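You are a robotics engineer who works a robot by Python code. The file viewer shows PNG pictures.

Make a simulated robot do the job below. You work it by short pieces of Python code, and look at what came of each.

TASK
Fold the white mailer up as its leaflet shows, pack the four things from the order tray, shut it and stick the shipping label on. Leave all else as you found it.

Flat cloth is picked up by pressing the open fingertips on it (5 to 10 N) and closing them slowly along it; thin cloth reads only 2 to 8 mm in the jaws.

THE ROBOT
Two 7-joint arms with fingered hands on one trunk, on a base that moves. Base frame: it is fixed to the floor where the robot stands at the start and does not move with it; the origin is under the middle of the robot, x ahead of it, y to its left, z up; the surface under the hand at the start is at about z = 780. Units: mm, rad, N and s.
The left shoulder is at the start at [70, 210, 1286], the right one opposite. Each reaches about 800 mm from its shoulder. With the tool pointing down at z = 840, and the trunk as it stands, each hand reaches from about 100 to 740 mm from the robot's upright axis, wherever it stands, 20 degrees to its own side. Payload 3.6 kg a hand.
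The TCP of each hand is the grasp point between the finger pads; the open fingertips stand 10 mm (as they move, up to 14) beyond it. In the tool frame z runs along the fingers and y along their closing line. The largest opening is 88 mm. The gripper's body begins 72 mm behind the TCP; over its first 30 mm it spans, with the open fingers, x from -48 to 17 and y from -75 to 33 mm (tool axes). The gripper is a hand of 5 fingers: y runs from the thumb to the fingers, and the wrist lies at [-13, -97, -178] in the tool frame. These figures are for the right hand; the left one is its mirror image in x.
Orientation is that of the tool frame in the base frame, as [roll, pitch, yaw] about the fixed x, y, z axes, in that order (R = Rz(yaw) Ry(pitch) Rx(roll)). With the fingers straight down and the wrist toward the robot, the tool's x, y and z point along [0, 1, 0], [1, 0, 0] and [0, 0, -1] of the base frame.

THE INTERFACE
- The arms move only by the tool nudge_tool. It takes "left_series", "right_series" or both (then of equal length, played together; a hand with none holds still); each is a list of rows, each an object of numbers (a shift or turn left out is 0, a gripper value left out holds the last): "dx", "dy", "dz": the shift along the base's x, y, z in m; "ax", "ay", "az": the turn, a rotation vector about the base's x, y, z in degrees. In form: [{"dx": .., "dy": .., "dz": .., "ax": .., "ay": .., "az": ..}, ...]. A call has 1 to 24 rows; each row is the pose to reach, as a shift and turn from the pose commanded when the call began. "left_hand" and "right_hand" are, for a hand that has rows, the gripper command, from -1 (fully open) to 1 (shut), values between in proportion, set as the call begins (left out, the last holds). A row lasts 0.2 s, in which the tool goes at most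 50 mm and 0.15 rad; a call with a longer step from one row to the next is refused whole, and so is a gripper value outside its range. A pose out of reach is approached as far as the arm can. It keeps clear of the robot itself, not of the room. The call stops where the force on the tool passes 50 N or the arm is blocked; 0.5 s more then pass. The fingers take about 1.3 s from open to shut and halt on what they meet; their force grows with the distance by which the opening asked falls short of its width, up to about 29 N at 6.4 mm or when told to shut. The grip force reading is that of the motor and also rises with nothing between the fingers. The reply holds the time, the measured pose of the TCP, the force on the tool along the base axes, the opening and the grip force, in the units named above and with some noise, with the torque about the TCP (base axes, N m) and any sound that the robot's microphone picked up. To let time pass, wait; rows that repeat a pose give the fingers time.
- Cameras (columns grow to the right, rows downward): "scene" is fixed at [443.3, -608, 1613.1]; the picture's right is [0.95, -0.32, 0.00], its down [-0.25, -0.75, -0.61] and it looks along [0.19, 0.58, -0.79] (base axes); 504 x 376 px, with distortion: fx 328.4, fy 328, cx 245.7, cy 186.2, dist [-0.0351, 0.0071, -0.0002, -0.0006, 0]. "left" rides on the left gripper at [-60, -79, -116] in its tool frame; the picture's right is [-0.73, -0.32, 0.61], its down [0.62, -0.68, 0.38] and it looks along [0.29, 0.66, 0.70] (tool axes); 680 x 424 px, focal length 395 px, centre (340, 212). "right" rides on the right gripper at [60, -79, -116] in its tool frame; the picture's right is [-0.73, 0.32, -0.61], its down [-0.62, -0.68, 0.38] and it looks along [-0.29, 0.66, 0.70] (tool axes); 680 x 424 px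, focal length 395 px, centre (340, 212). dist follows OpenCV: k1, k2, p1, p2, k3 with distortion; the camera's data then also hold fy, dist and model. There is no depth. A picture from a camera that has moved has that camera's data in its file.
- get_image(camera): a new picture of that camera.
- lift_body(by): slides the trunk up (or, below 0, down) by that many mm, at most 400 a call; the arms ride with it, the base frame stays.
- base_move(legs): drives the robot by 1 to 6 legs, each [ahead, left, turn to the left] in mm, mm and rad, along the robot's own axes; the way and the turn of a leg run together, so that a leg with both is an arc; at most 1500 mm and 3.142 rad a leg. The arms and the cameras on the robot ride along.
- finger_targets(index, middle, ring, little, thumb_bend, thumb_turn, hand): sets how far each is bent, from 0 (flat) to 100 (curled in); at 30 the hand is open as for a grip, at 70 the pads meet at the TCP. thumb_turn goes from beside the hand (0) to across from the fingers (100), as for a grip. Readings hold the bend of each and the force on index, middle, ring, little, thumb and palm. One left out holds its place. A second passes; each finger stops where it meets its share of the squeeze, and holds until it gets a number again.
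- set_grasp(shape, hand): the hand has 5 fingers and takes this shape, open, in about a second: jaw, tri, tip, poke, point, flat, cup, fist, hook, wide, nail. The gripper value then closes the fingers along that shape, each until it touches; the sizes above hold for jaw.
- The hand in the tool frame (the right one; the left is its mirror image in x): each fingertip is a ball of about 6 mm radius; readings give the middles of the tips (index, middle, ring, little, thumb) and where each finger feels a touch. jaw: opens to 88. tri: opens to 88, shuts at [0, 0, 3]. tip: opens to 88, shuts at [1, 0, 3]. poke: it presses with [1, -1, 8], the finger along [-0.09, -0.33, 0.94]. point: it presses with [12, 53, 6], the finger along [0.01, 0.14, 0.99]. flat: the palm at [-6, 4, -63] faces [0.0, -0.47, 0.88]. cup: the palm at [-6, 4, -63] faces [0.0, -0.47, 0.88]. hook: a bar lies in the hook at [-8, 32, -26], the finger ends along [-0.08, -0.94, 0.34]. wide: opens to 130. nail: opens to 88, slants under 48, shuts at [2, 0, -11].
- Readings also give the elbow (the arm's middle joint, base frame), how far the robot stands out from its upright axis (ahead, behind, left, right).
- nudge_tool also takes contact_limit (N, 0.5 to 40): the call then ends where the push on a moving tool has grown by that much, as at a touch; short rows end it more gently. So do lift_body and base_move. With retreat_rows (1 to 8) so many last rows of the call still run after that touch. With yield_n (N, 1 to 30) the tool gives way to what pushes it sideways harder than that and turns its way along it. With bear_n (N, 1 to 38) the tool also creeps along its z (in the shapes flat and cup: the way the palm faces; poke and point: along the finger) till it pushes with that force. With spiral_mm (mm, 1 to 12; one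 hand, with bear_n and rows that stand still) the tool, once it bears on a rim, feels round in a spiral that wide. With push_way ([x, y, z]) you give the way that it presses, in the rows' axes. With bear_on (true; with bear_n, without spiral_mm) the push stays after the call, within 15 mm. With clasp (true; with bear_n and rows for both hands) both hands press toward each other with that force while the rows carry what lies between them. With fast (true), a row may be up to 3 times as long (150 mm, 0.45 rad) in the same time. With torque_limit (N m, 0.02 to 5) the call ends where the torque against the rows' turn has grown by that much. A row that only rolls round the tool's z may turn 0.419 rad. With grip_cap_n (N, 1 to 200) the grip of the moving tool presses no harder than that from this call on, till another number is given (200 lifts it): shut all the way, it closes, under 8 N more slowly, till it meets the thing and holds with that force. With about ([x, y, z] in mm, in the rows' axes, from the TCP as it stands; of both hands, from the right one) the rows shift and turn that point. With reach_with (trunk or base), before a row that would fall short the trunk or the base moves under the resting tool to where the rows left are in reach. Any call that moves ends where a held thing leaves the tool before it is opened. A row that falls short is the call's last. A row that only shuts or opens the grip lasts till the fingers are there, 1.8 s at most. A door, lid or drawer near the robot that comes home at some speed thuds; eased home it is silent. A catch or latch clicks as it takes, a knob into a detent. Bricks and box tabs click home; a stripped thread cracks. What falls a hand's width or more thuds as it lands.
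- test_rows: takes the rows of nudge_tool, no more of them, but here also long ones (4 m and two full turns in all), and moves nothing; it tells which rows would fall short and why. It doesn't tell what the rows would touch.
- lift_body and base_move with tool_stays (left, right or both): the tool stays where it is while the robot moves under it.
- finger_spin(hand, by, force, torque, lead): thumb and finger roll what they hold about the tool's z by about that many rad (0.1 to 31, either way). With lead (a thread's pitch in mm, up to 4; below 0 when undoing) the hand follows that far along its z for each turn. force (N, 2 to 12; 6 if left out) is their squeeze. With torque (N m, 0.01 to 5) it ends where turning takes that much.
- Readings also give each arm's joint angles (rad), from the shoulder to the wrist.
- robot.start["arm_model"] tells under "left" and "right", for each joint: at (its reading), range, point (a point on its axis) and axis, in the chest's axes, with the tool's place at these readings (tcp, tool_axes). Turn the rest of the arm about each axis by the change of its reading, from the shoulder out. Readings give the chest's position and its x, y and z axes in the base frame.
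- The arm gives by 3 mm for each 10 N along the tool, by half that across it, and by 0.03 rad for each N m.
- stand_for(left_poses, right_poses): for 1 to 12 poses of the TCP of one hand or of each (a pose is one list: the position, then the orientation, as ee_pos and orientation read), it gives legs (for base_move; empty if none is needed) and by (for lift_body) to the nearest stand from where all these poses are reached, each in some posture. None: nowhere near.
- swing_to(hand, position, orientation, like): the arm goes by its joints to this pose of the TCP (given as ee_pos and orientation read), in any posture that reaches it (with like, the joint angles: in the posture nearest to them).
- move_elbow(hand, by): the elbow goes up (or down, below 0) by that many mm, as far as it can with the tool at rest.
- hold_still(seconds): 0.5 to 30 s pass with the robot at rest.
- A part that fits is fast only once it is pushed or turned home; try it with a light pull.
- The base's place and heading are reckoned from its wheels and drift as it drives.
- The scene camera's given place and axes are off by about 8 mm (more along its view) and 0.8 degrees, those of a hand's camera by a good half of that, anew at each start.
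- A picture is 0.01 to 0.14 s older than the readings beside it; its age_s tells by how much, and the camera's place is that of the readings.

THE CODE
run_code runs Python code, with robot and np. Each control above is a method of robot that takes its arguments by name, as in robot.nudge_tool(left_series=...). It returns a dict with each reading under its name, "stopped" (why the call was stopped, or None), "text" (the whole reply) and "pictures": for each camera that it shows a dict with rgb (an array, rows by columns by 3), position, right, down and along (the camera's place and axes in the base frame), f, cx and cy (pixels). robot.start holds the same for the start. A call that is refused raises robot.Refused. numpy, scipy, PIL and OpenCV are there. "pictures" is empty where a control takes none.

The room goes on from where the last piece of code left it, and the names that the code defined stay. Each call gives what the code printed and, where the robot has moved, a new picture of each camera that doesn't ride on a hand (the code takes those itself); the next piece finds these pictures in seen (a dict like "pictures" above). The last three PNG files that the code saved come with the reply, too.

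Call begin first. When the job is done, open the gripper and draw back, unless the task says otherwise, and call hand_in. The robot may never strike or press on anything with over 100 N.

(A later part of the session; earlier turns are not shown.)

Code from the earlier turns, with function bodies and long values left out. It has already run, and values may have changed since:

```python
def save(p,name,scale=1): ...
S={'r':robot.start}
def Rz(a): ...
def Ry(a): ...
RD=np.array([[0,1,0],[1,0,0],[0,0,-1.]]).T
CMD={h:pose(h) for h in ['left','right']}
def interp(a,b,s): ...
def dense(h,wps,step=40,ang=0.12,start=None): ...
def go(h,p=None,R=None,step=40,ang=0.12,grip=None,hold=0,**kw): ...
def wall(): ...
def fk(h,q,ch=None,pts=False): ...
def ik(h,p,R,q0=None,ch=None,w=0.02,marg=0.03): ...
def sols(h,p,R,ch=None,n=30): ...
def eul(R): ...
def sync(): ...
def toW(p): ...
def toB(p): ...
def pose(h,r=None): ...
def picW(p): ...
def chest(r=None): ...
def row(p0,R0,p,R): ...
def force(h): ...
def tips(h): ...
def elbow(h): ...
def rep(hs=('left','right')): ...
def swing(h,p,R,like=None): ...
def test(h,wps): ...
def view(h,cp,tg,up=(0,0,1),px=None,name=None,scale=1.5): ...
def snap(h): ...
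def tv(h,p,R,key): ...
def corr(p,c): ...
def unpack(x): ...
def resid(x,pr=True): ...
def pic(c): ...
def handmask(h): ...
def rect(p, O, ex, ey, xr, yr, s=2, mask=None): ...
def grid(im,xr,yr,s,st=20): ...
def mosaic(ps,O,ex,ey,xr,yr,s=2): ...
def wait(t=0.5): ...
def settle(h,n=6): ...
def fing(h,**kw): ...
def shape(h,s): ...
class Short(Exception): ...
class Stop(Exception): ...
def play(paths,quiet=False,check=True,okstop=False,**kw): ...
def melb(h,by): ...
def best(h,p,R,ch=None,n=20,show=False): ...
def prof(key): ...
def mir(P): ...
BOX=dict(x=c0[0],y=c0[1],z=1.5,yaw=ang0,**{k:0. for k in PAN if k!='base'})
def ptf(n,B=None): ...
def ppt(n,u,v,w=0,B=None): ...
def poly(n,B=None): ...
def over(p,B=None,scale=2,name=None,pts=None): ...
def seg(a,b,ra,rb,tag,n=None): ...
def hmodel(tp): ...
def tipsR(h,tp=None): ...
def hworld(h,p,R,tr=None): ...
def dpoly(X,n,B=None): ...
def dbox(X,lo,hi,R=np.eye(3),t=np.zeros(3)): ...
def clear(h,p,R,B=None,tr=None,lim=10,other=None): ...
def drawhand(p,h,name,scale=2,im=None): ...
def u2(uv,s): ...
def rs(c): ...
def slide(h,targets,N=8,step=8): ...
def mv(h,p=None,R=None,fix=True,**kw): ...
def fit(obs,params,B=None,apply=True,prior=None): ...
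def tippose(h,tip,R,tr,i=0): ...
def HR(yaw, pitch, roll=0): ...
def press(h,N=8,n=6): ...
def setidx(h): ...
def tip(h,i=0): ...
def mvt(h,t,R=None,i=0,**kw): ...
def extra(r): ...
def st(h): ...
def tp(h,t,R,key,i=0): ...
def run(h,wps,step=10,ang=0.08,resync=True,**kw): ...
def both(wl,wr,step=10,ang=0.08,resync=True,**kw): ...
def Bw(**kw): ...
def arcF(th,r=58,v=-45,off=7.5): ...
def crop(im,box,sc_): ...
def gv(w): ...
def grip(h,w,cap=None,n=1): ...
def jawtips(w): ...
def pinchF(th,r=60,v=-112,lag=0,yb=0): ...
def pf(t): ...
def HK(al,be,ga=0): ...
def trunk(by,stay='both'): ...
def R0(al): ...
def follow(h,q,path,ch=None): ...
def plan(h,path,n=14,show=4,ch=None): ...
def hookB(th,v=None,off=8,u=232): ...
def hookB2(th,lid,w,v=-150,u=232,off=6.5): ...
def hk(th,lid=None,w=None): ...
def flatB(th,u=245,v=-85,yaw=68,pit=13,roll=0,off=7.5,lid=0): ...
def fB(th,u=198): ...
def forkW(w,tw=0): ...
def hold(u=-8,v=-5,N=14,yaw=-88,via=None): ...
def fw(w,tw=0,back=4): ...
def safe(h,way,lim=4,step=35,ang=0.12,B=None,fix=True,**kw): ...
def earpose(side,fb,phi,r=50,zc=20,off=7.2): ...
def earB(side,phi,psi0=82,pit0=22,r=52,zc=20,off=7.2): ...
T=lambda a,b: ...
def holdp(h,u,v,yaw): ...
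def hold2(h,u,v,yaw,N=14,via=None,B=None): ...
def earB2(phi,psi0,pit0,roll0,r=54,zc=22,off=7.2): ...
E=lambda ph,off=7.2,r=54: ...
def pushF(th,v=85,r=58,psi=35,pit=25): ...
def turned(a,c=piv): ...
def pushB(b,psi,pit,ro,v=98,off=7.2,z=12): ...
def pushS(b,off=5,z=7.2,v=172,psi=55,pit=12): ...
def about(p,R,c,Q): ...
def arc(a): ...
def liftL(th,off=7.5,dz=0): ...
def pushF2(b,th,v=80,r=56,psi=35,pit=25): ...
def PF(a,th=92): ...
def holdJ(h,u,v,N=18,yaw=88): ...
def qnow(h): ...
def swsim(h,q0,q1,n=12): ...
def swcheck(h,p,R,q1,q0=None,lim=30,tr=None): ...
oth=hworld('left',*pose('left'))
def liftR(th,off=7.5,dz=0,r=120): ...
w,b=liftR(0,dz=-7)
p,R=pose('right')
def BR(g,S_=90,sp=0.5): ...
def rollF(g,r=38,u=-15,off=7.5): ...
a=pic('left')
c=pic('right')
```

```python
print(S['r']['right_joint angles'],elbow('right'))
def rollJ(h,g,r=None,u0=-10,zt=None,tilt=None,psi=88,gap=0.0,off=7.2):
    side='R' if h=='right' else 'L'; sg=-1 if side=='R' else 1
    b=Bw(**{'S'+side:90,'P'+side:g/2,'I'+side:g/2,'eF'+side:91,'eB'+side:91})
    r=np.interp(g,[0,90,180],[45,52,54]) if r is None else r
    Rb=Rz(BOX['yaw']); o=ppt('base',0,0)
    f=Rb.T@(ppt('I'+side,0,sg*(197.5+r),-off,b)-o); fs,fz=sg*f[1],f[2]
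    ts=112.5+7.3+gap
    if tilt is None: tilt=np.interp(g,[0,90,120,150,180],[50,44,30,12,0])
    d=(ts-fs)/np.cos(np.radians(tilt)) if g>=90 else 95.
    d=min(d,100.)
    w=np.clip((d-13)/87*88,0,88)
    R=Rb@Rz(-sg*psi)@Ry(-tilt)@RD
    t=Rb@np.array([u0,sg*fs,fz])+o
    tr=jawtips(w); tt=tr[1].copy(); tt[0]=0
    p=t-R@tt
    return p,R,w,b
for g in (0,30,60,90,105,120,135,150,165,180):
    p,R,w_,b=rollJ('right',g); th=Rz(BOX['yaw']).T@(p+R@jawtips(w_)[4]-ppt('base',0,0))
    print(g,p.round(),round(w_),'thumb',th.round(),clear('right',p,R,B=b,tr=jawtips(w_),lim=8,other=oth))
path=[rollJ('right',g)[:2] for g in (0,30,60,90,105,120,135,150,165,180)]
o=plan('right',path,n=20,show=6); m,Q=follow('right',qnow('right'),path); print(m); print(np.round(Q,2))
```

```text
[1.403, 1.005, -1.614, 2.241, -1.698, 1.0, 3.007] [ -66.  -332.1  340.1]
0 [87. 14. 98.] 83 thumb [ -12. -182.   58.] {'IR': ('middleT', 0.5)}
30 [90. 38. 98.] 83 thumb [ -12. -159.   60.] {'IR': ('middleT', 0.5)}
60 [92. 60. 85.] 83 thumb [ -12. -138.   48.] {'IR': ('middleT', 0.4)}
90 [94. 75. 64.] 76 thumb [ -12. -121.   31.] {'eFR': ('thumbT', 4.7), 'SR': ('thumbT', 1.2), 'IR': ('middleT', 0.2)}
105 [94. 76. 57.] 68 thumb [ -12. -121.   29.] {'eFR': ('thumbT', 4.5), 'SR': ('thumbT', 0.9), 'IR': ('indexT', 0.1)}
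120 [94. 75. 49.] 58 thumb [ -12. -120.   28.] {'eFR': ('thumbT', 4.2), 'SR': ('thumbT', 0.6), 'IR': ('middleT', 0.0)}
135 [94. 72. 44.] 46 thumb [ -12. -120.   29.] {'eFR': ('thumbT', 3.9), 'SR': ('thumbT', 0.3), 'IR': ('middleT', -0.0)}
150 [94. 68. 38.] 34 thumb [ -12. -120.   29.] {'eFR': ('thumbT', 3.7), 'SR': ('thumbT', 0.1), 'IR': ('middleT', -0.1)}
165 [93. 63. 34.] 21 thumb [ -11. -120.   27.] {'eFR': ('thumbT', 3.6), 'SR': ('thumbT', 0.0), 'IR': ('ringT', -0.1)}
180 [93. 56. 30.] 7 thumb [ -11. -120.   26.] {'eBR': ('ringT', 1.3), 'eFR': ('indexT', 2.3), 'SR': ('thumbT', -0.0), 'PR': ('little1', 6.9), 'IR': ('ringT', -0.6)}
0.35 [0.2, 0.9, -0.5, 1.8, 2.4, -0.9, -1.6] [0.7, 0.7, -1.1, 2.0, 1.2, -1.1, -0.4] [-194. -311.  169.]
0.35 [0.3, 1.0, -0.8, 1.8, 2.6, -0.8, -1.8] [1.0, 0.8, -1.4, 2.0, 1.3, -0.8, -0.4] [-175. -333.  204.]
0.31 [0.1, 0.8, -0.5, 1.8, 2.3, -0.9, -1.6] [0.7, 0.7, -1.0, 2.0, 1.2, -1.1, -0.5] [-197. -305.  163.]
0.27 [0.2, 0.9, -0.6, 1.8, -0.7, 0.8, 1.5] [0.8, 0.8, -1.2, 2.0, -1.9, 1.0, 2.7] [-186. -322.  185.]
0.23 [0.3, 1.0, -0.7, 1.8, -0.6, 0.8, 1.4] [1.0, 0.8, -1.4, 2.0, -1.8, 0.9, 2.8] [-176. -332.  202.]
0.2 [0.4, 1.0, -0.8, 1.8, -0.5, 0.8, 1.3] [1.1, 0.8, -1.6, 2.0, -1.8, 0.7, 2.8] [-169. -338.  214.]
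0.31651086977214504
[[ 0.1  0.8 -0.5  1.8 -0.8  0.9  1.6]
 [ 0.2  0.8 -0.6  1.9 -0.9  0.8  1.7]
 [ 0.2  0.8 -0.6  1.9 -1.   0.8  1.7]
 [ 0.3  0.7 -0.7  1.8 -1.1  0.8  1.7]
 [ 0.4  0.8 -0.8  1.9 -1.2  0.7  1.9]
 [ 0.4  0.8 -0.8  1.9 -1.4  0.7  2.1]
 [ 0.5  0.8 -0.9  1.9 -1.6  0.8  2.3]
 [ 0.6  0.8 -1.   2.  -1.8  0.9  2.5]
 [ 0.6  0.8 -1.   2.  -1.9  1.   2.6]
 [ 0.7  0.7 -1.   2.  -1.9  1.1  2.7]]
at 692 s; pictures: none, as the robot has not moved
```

```python
c=pic('right'); save(c,'r0.png',2)
run('right',[rollF(30),rollF(0),liftR(75)[0],liftR(55)[0],liftR(45,r=135)[0]],step=12)
a=pic('left'); over(a,B=Bw(SR=58,PR=10,IR=5),name='l.png'); c=pic('right'); over(c,B=Bw(SR=58,PR=10,IR=5),name='r.png'); PC=c; PA=a
print(qnow('right'))
```

```text
right: pos [ 17.  -92.6  33.4] err [-0.5 -2.5 -2.1] 0.4deg F [ 1.2  0.6 -0.7] w 0.0 ff [0.1, 0.0, 0.0, 0.1, 0.0, 0.1] elb [-237. -392.  330.]
[-0.2  1.5 -0.7  2.2  1.   0.3 -0.2]
at 700 s; pictures: scene, r0.png, l.png, r.png
```

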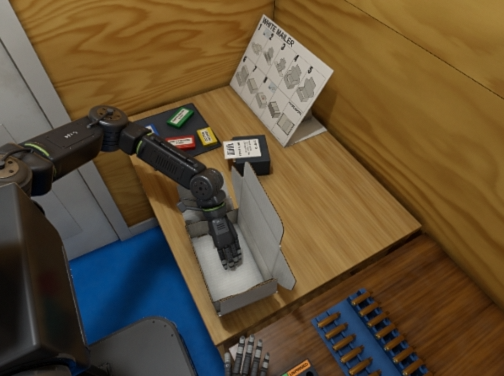

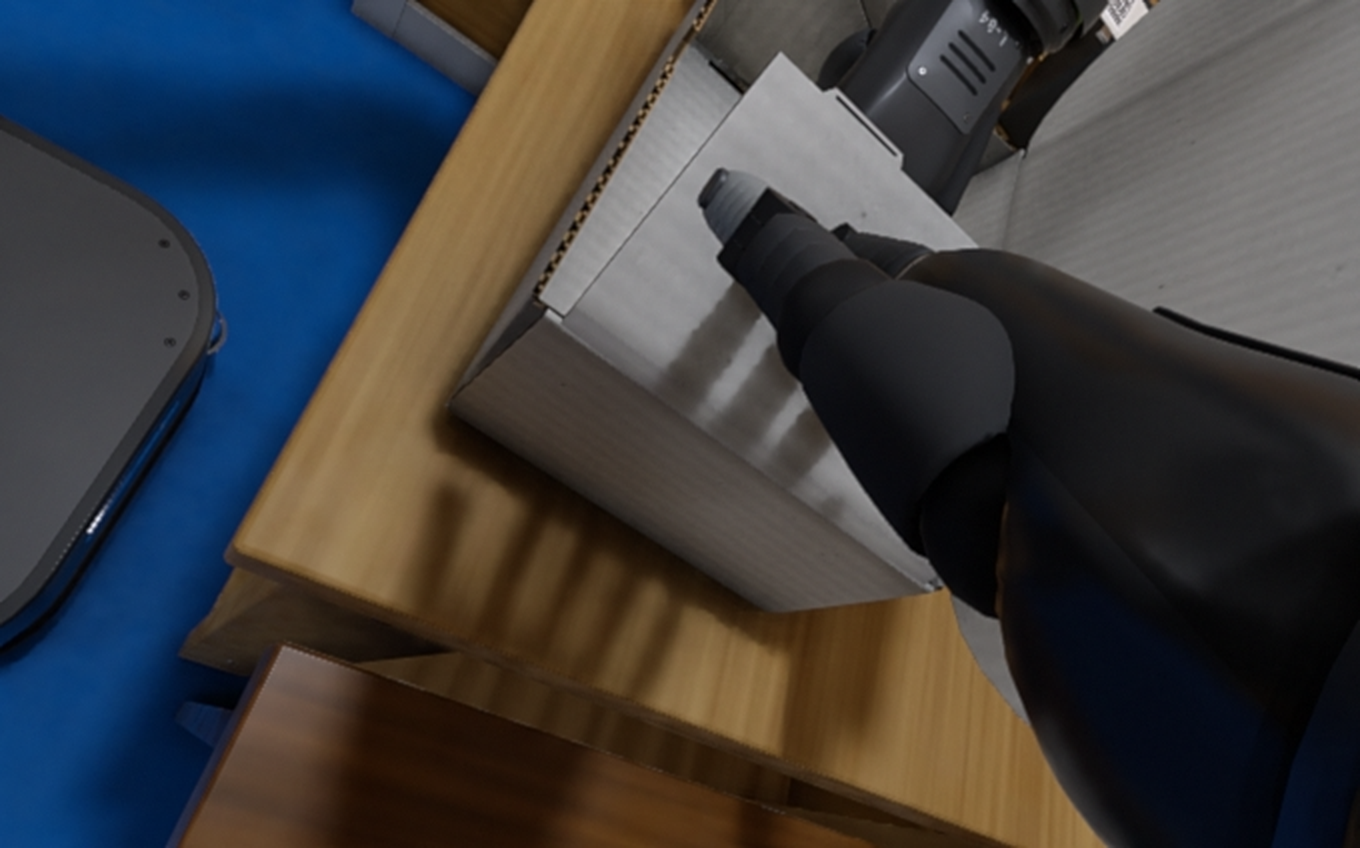

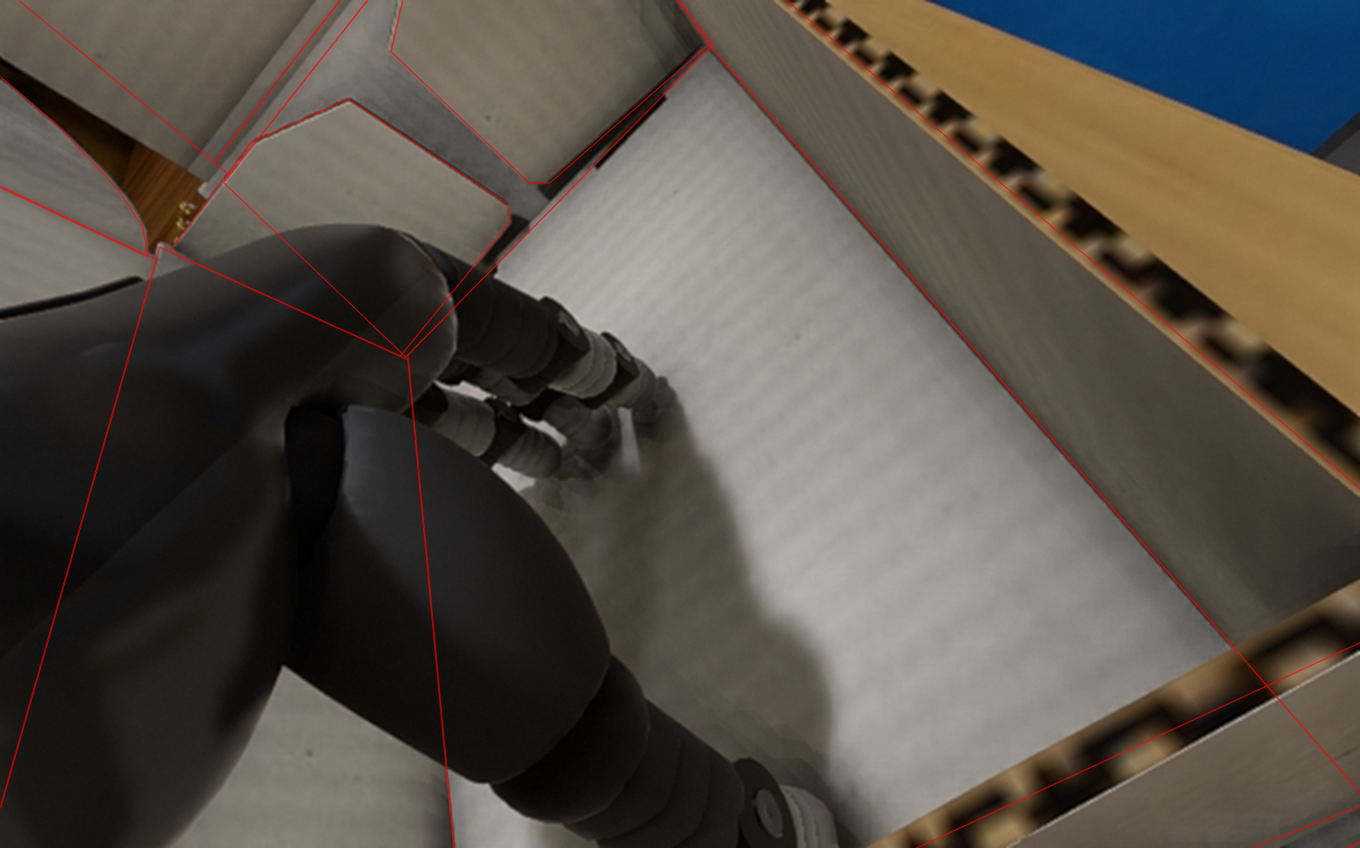

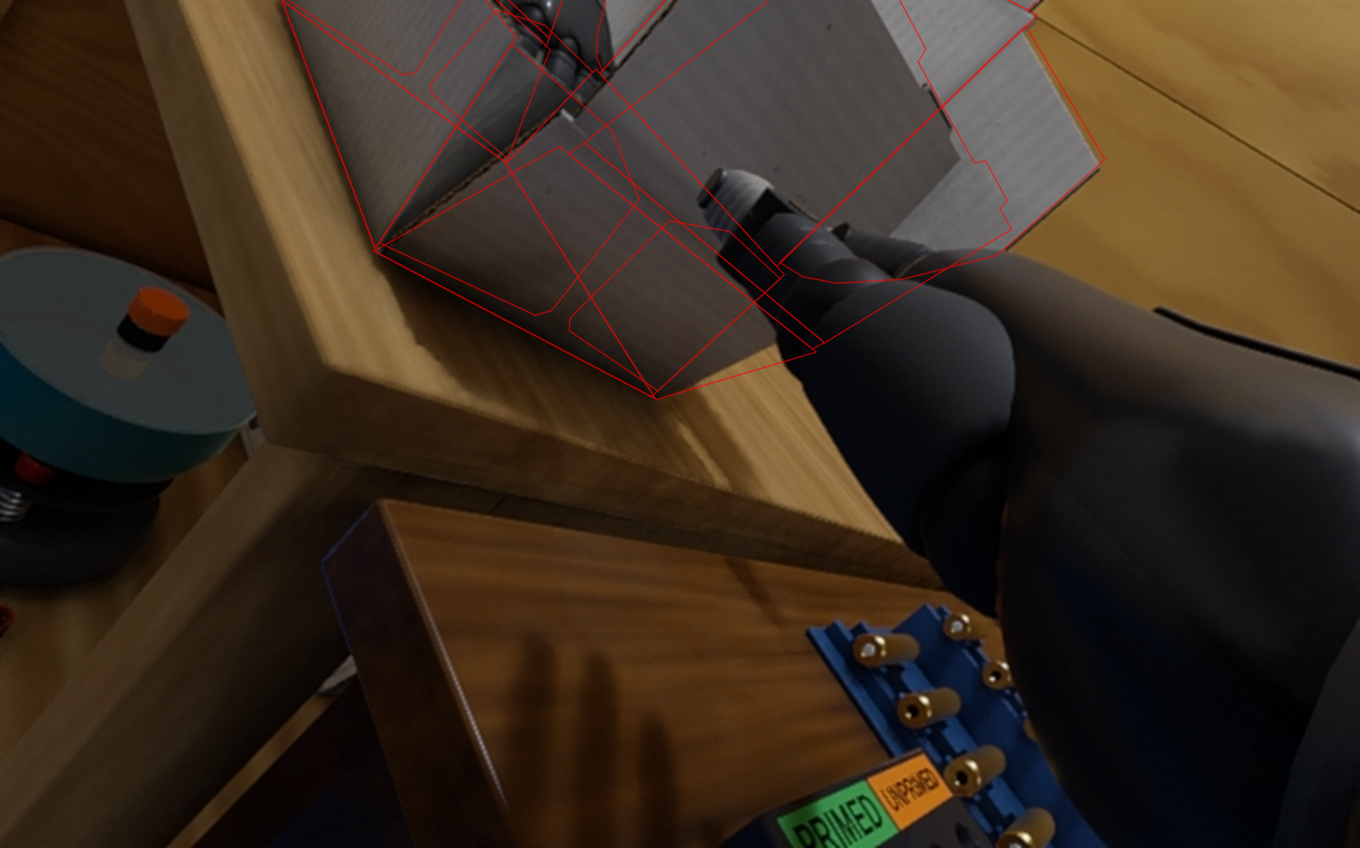

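```python
BOX.update(SR=70,PR=10,IR=5)
fit([(PC,2,[('SR',-72.5,-192,(563,112)),('IR',66,-274,(960,158))]),(PA,2,[('SR',72.5,-192,(200,190))])],['SR','PR'])
p,R=pose('right')
safe('right',[(p+[0,-25,70],R)],fix=False); shape('right','jaw'); print(qnow('right'))
p0,R0_,w_,b=rollJ('right',0,tilt=50); ev=Rz(BOX['yaw'])[:,1]; eu=Rz(BOX['yaw'])[:,0]
pre=(p0-ev*70+[0,0,10],R0_)
print(clear('right',*pre,lim=30))
q,e,a,P=ik('right',*pre,np.array([0.2,0.9,-0.5,1.8,2.4,-0.9,-1.6]),w=0.002); print(q.round(2),e,P[3].round()); swcheck('right',*pre,q); qpre=q
```

```text
{'SR': 66.6, 'PR': 20.7} res [2.2 0.7 1.7]
right: pos [  18.6 -117.1  103.1] err [ 1.6  0.5 -0.3] 0.1deg F [-0.5 -0.5  1. ] w 0.0 ff [0.0, 0.1, 0.0, 0.0, 0.1, 0.0] elb [-210. -384.  440.]
[-0.2  1.9 -0.7  2.3  1.2  0.5 -0.1]
{}
[ 0.1  1.  -0.4  1.8  2.5 -1.  -1.7] 6.922212240714115e-05 [-215. -341.  199.]
    ([16.0, -116.0, 103.0], [-213.0, -386.0, 438.0], {})
    ([43.0, -138.0, 77.0], [-222.0, -392.0, 408.0], {})
    ([59.0, -152.0, 54.0], [-228.0, -394.0, 377.0], {'block': ('thumbT', 26.5)})
    ([67.0, -154.0, 37.0], [-232.0, -394.0, 346.0], {'block': ('thumbT', 10.2)})
    ([71.0, -145.0, 28.0], [-233.0, -390.0, 314.0], {'block': ('thumbT', 0.3)})
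    ([72.0, -126.0, 30.0], [-232.0, -382.0, 283.0], {'block': ('thumbT', -2.3)})
    ([74.0, -101.0, 43.0], [-229.0, -372.0, 254.0], {'block': ('thumbT', 6.0)})
    ([76.0, -76.0, 70.0], [-223.0, -358.0, 225.0], {})
    ([78.0, -56.0, 108.0], [-215.0, -341.0, 199.0], {})
at 705 s; pictures: scene
```

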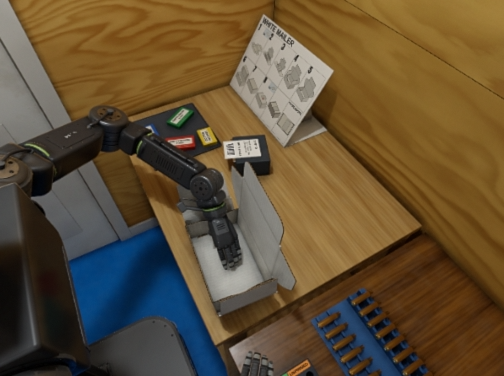

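```python
p,R=pose('right')
safe('right',[(p+[30,-10,70],R)],fix=False); print(qnow('right'))
pre2=(pre[0]+[0,-20,75],pre[1])
q,e,a,P=ik('right',*pre2,qpre,w=0.002); print(q.round(2),e,P[3].round()); swcheck('right',*pre2,q,lim=50); qpre2=q
```

```text
right: pos [  48.6 -126.3  174.2] err [0.1 1.1 1.4] 0.1deg F [-0.1 -0.4  1.4] w 85.9 ff [0.0, 0.1, 0.0, 0.1, 0.0, 0.0] elb [-204. -356.  517.]
[-0.2  2.1 -0.6  2.4  1.2  0.6  0.2]
[ 0.1  1.2 -0.2  1.9  2.6 -1.  -1.6] 6.663794087663311e-05 [-218. -365.  242.]
    ([46.0, -126.0, 174.0], [-205.0, -355.0, 515.0], {})
    ([78.0, -151.0, 154.0], [-212.0, -371.0, 484.0], {})
    ([96.0, -168.0, 135.0], [-219.0, -383.0, 451.0], {})
    ([103.0, -173.0, 118.0], [-223.0, -390.0, 416.0], {})
    ([103.0, -165.0, 106.0], [-226.0, -394.0, 380.0], {})
    ([99.0, -146.0, 105.0], [-227.0, -393.0, 345.0], {})
    ([93.0, -120.0, 117.0], [-226.0, -388.0, 309.0], {})
    ([86.0, -94.0, 144.0], [-223.0, -379.0, 275.0], {})
    ([78.0, -76.0, 183.0], [-218.0, -365.0, 242.0], {})
at 709 s; pictures: scene
```

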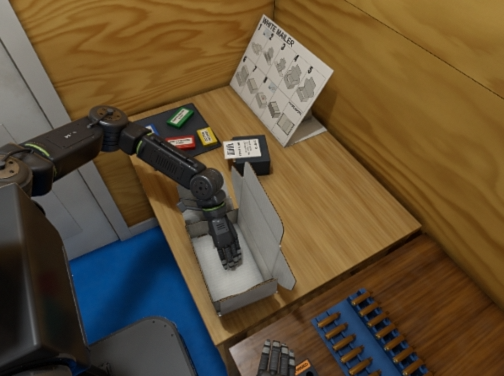

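```python
try:
    swing('right',*pre2,like=qpre2)
except robot.Refused as e:
    print('refused',e)
print(qnow('right'))
CMD['right']=pose('right'); test('right',[pre]+[rollJ('right',g)[:2] for g in (0,30,60,90,105,120,135,150,165,180)])
```

```text
None [0.009, 1.112, -0.171, 1.937, 2.585, -1.023, -1.513]
right: pos [ 77.6 -75.  184.1] err [-0.5  0.9  1.5] 0.2deg F [0.5 0.8 0.3] w 85.9 ff [0.0, 0.1, 0.0, 0.1, 0.0, 0.0] elb [-221. -360.  230.]
[ 0.   1.1 -0.2  1.9  2.6 -1.  -1.5]
every row is in reach
at 713 s; pictures: scene
```

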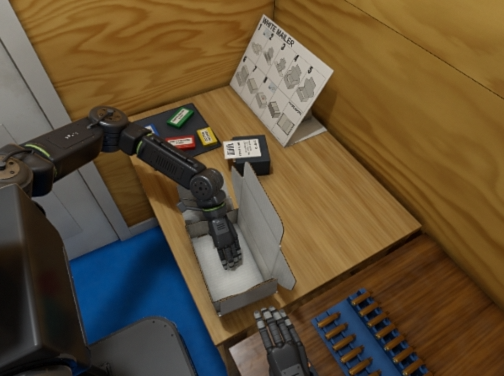

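```python
safe('right',[pre],lim=5)
def stepJ(h,g,step=5,**kw):
    p,R,w_,b=rollJ(h,g,**kw)
    a={h+'_hand':gv(w_)} if abs(w_-S.get('w'+h,-9))>=3 else {}
    if a: S['w'+h]=w_
    play({h:dense(h,[(p,R)],step,0.06)},**a); r=wait(0.5)
    Rb=Rz(BOX['yaw']); T=(tips(h)-ppt('base',0,0))@Rb
    print(g,'w',round(w_),r[h+'_grip_width'],'ff',r[h+'_finger forces'][:5],'F',(Rb.T@force(h)).round(1),'mid',T[1].round(),'th',T[4].round(),extra(r))
    return b
S['wright']=0
CMD['right']=pose('right')
for g in (0,20,40,60,75): b=stepJ('right',g,step=8 if g==0 else 5,gap=2)
a=pic('left'); over(a,B=b,name='l.png'); c=pic('right'); over(c,B=b,name='r.png'); save(c,'r2.png',2)
```

```text
right: pos [ 78.5 -56.8 108.7] err [ 0.4 -0.9  1.1] 0.3deg F [-0.2 -0.1 -0.1] w 85.9 ff [0.0, 0.0, 0.0, 0.0, 0.0, 0.0] elb [-223. -325.  181.]
0 w 83 82.9 ff [0.0, 0.4, 0.0, 0.0, 0.0] F [ 0.2 -0.6  0.2] mid [  -2. -117.  130.] th [ -13. -178.   57.] 
20 w 83 81.4 ff [0.0, 0.3, 0.0, 0.0, 0.0] F [-0.1 -0.3 -0.1] mid [  -2. -100.  130.] th [ -13. -162.   59.] 
40 w 83 81.4 ff [0.0, 1.0, 0.0, 0.0, 0.0] F [-0.1 -0.7  0.7] mid [ -2. -85. 128.] th [ -13. -149.   57.] 
60 w 83 81.2 ff [0.8, 0.5, 0.1, 0.0, 0.1] F [ 0.8 -1.4  0.8] mid [ -4. -70. 115.] th [ -15. -135.   46.] 
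75 w 83 81.2 ff [0.5, 1.3, 0.0, 0.0, 0.0] F [ 1.8 -0.7  1.4] mid [ -3. -60. 105.] th [ -14. -128.   38.]
at 730 s; pictures: scene, l.png, r.png, r2.png
```

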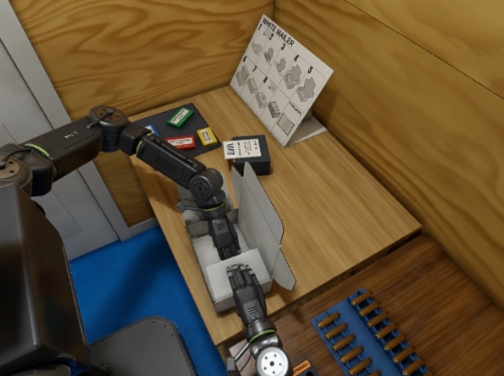

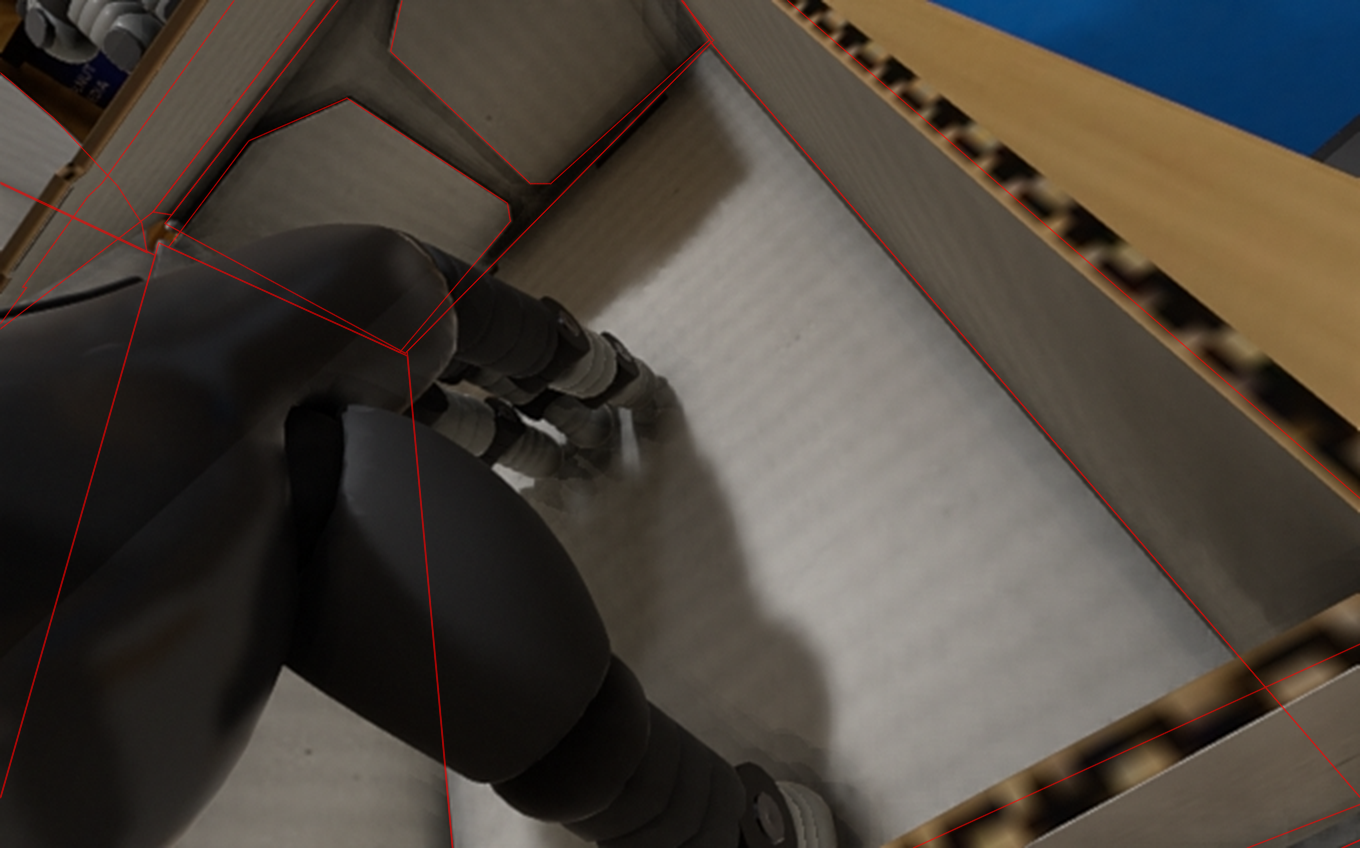

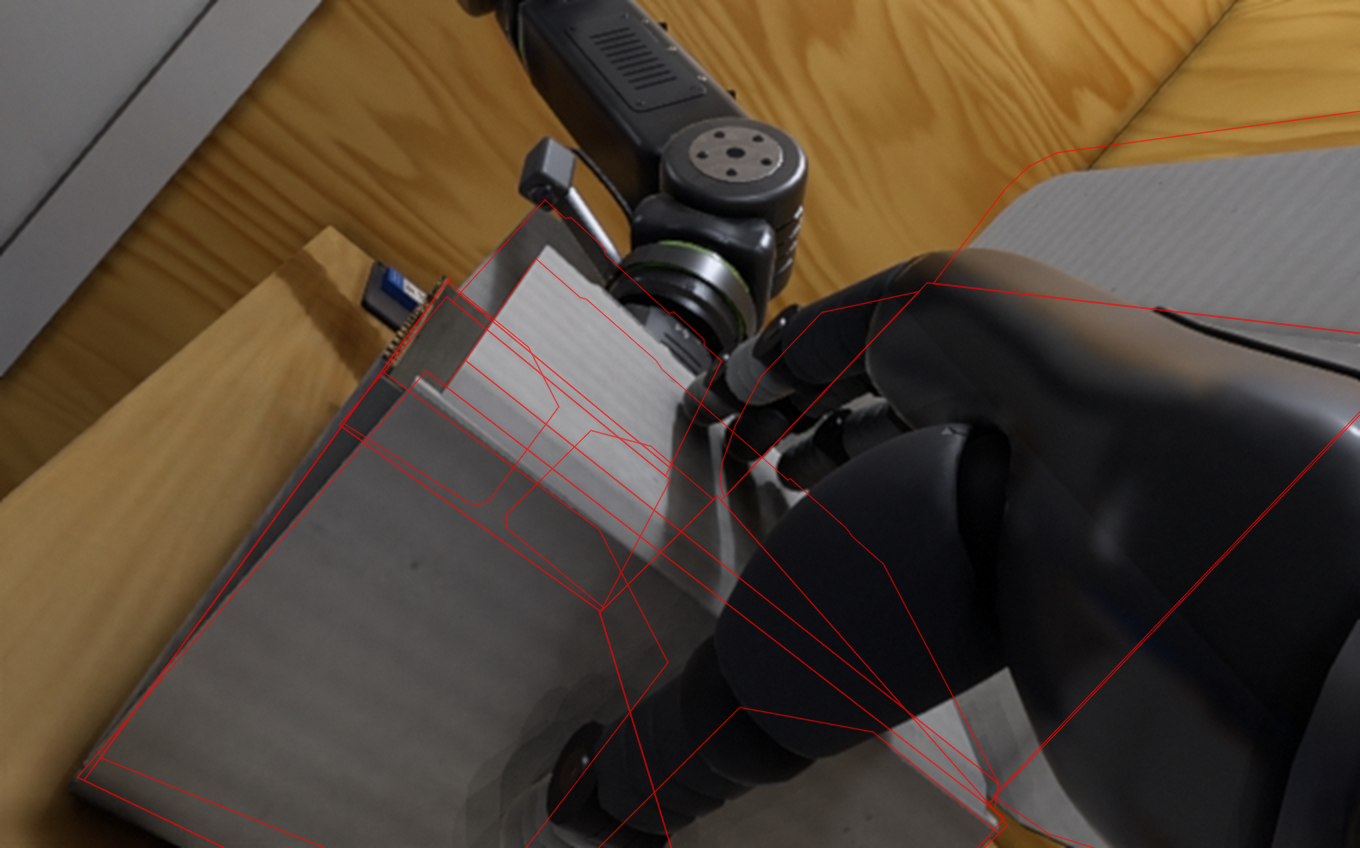

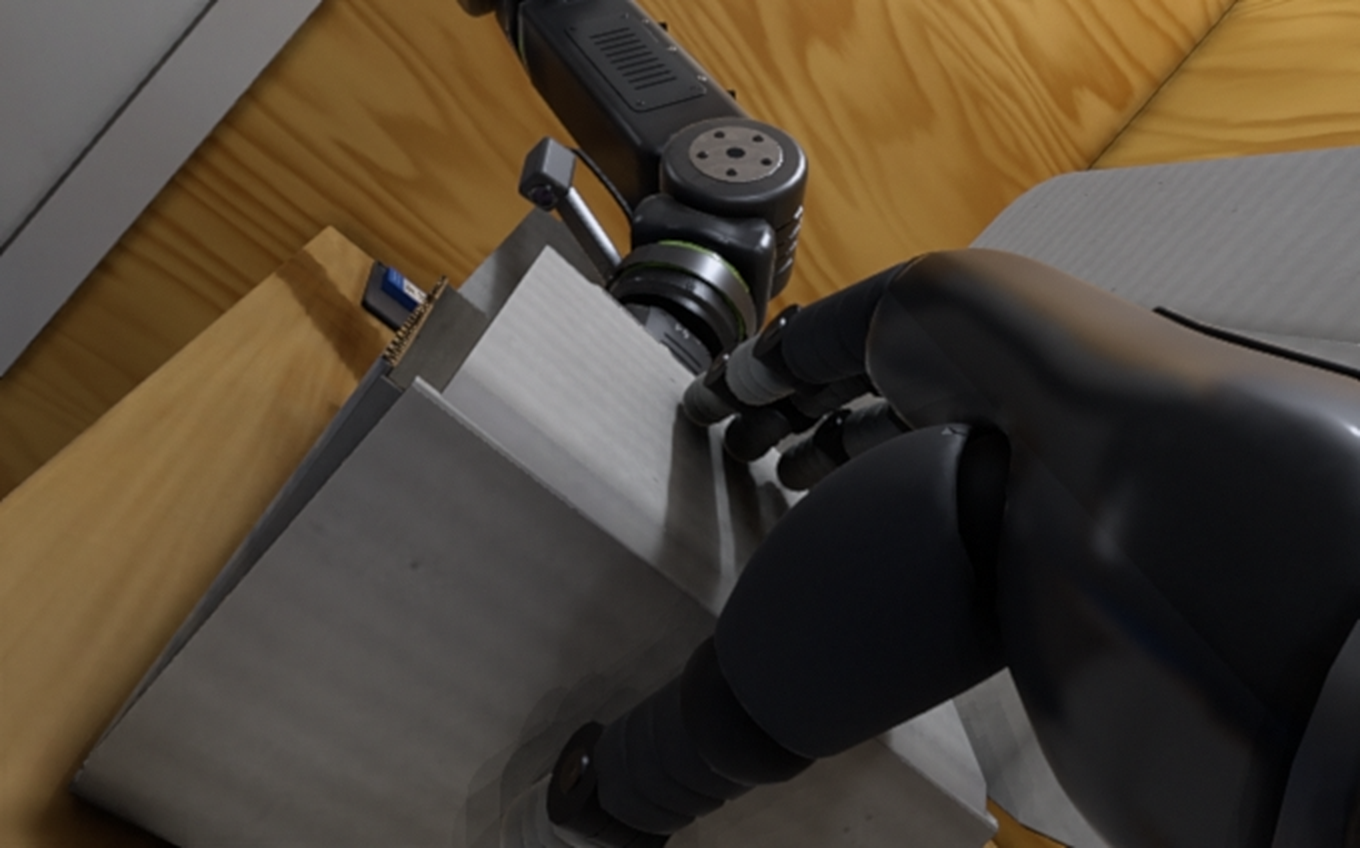

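```python
for g in (88,98,108,118,128,138): b=stepJ('right',g,gap=1)
a=pic('left'); over(a,B=b,name='l.png'); c=pic('right'); over(c,B=b,name='r.png'); save(c,'r2.png',2)
```

```text
88 w 83 79.4 ff [1.9, 0.0, 0.0, 0.0, 0.0] F [-0.   1.6  2.5] mid [ -3. -56.  93.] th [ -14. -124.   27.] 
98 w 73 73.9 ff [1.6, 0.0, 0.1, 0.0, 2.7] F [-1.  -3.3 -1. ] mid [ -2. -54.  83.] th [ -12. -118.   29.] 
108 w 67 66.1 ff [0.3, 0.1, 0.9, 0.0, 1.2] F [-0.4 -1.6  1.4] mid [ -1. -54.  75.] th [ -13. -120.   28.] 
118 w 61 60.8 ff [0.8, 0.1, 0.4, 0.0, 1.6] F [ 1.  -1.1 -0.5] mid [ -3. -57.  66.] th [ -13. -120.   28.] 
128 w 53 51.8 ff [0.9, 0.0, 0.3, 0.0, 3.0] F [ 0.6 -2.   1.2] mid [ -3. -60.  55.] th [ -14. -120.   28.] 
138 w 45 45.2 ff [1.4, 0.4, 0.1, 0.0, 4.3] F [-1.1 -2.8  1. ] mid [ -3. -63.  50.] th [ -14. -118.   30.]
at 744 s; pictures: scene, l.png, r.png, r2.png
```

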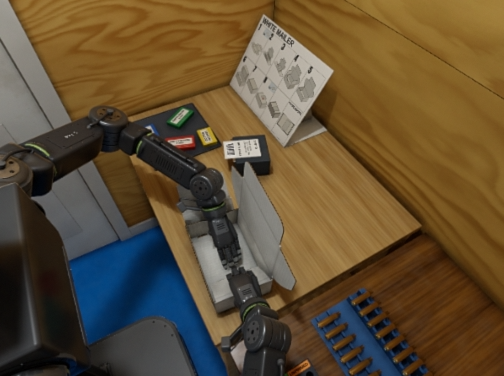

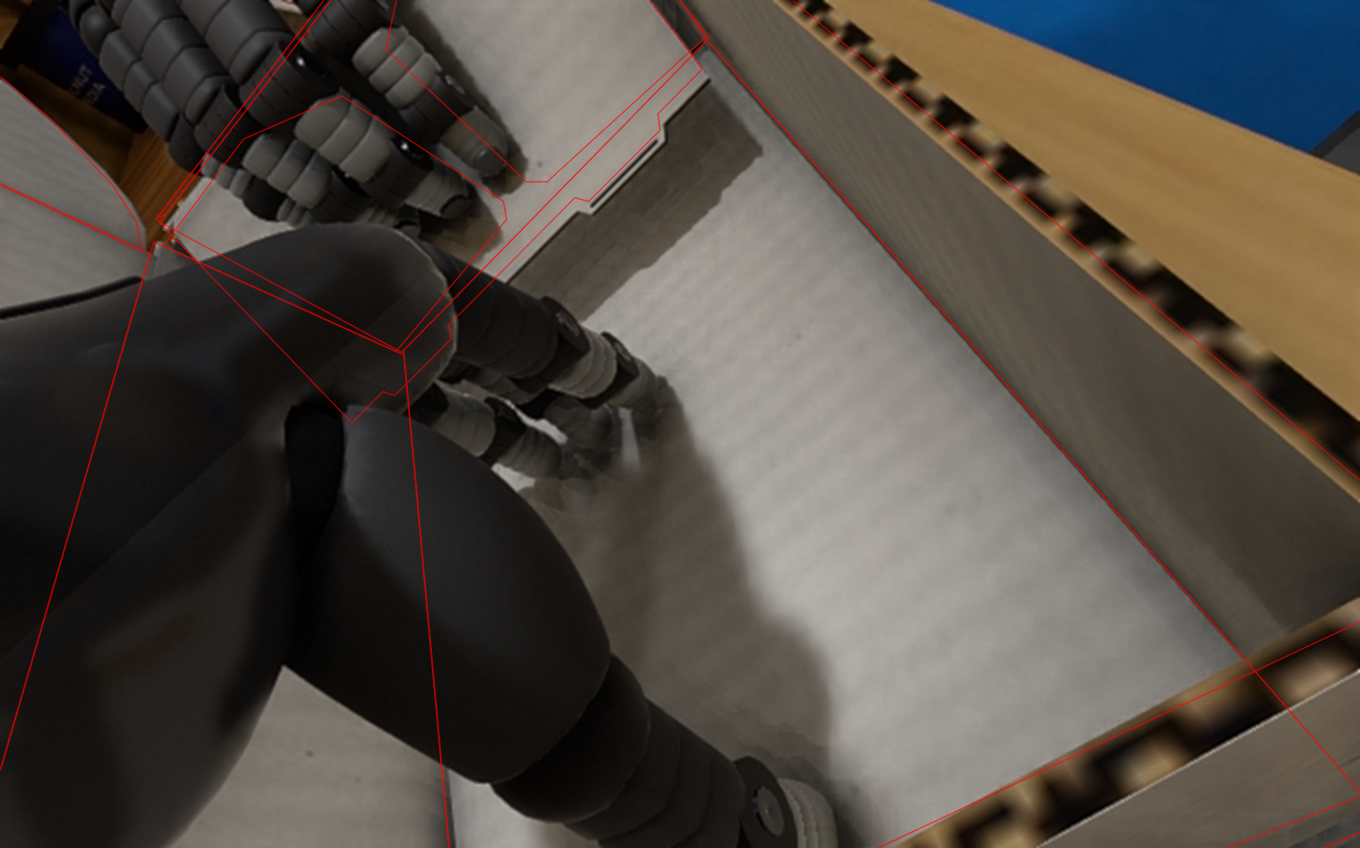

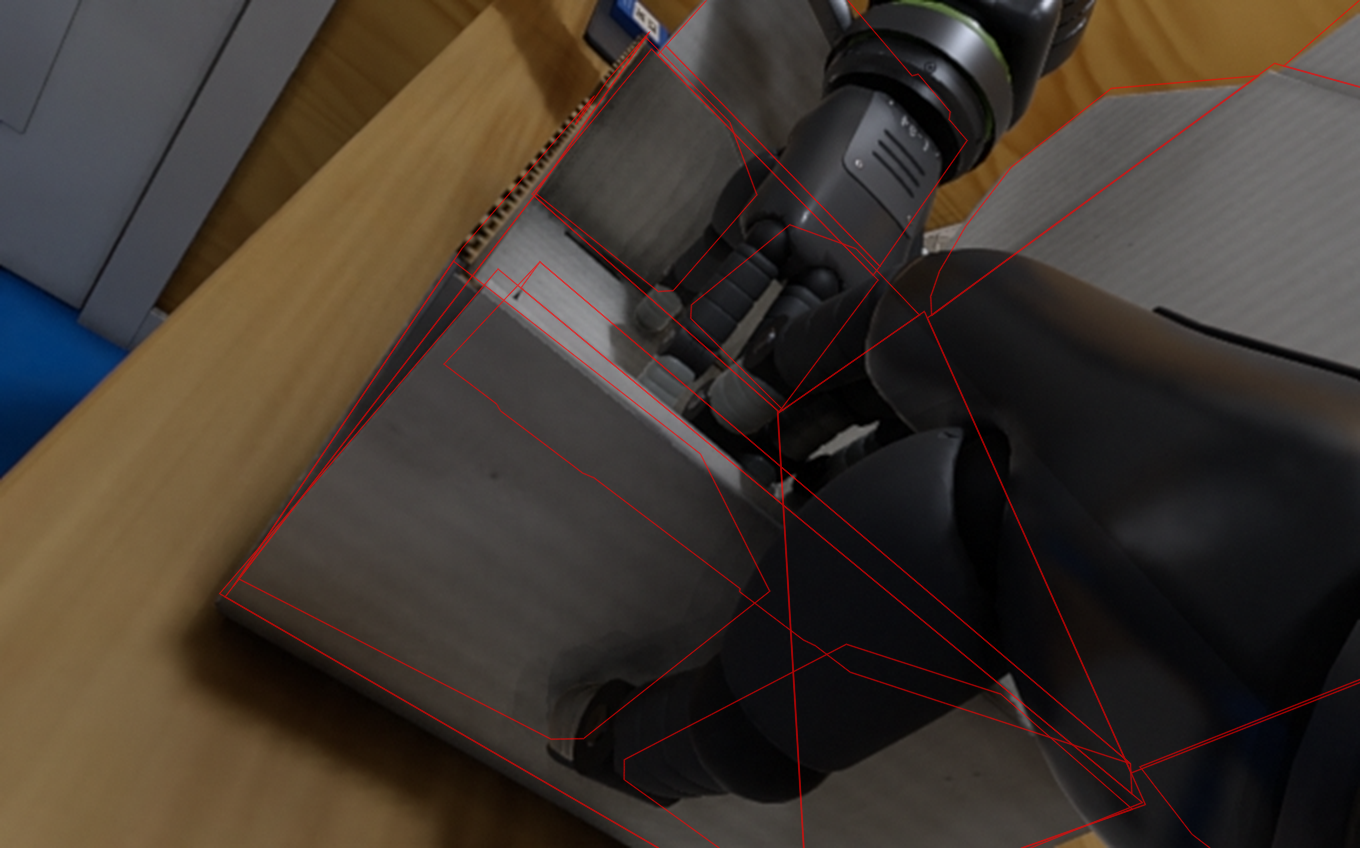

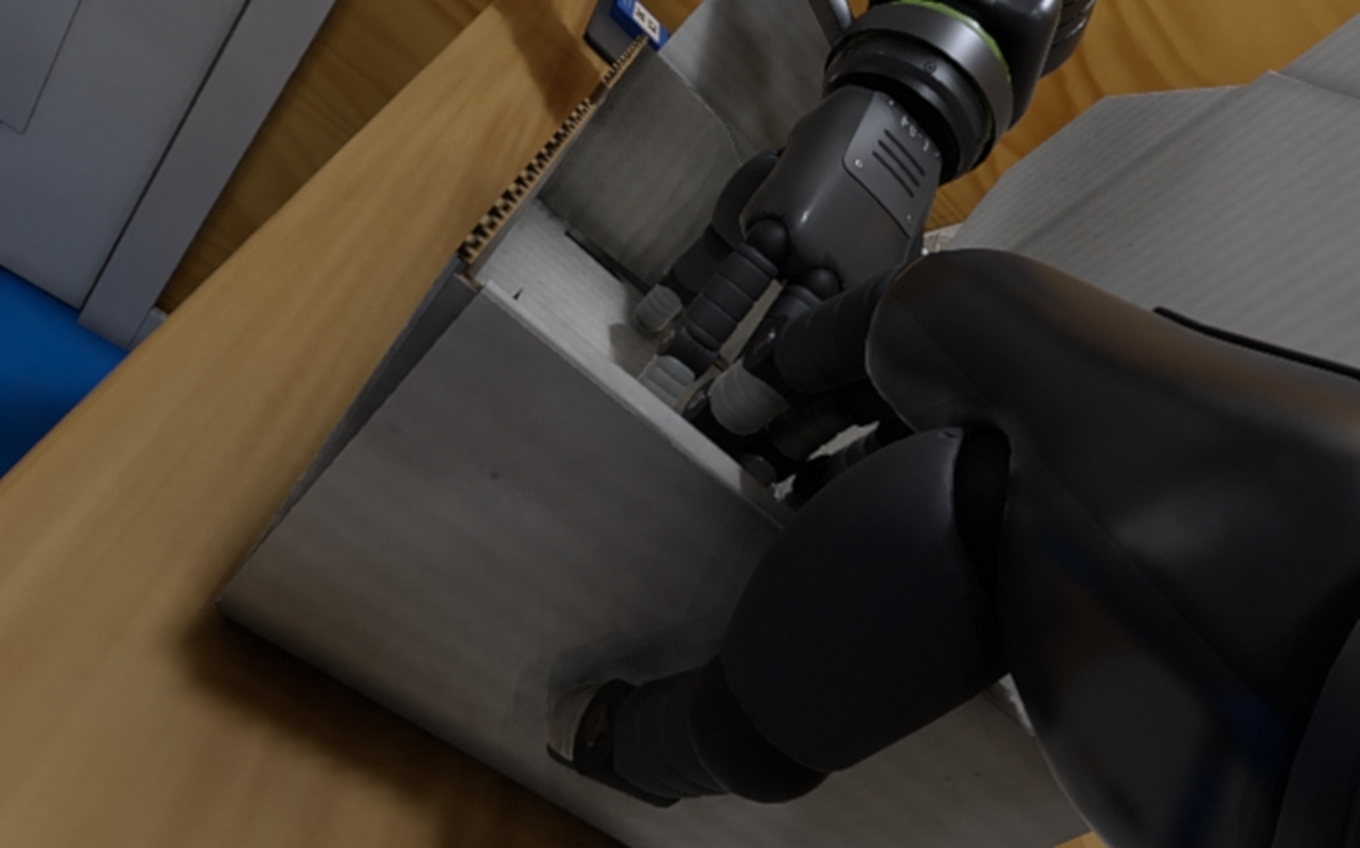

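```python
for g in (147,156,164): b=stepJ('right',g,gap=1.5)
a=pic('left'); over(a,B=b,name='l0.png')
for g in (171,): b=stepJ('right',g,gap=1)
a=pic('left'); save(a,'l.png',2); c=pic('right'); save(c,'r2.png',2)
```

```text
147 w 38 35.1 ff [1.3, 0.3, 0.0, 0.0, 2.7] F [ 0.  -1.4  1.5] mid [ -3. -70.  41.] th [ -13. -119.   29.] 
156 w 30 31.9 ff [0.8, 0.0, 0.6, 0.0, 3.2] F [-0.7 -2.3  1.9] mid [ -3. -75.  37.] th [ -13. -118.   30.] 
164 w 23 25.2 ff [0.5, 0.3, 0.9, 0.3, 3.1] F [-1.4 -1.6  1.6] mid [ -1. -81.  32.] th [ -12. -117.   29.] 
171 w 17 21.2 ff [7.2, 3.0, 1.5, 1.5, 13.0] F [-0.5 -0.4  4.3] mid [ -2. -86.  31.] th [ -12. -118.   30.]
at 754 s; pictures: scene, l0.png, l.png, r2.png
```

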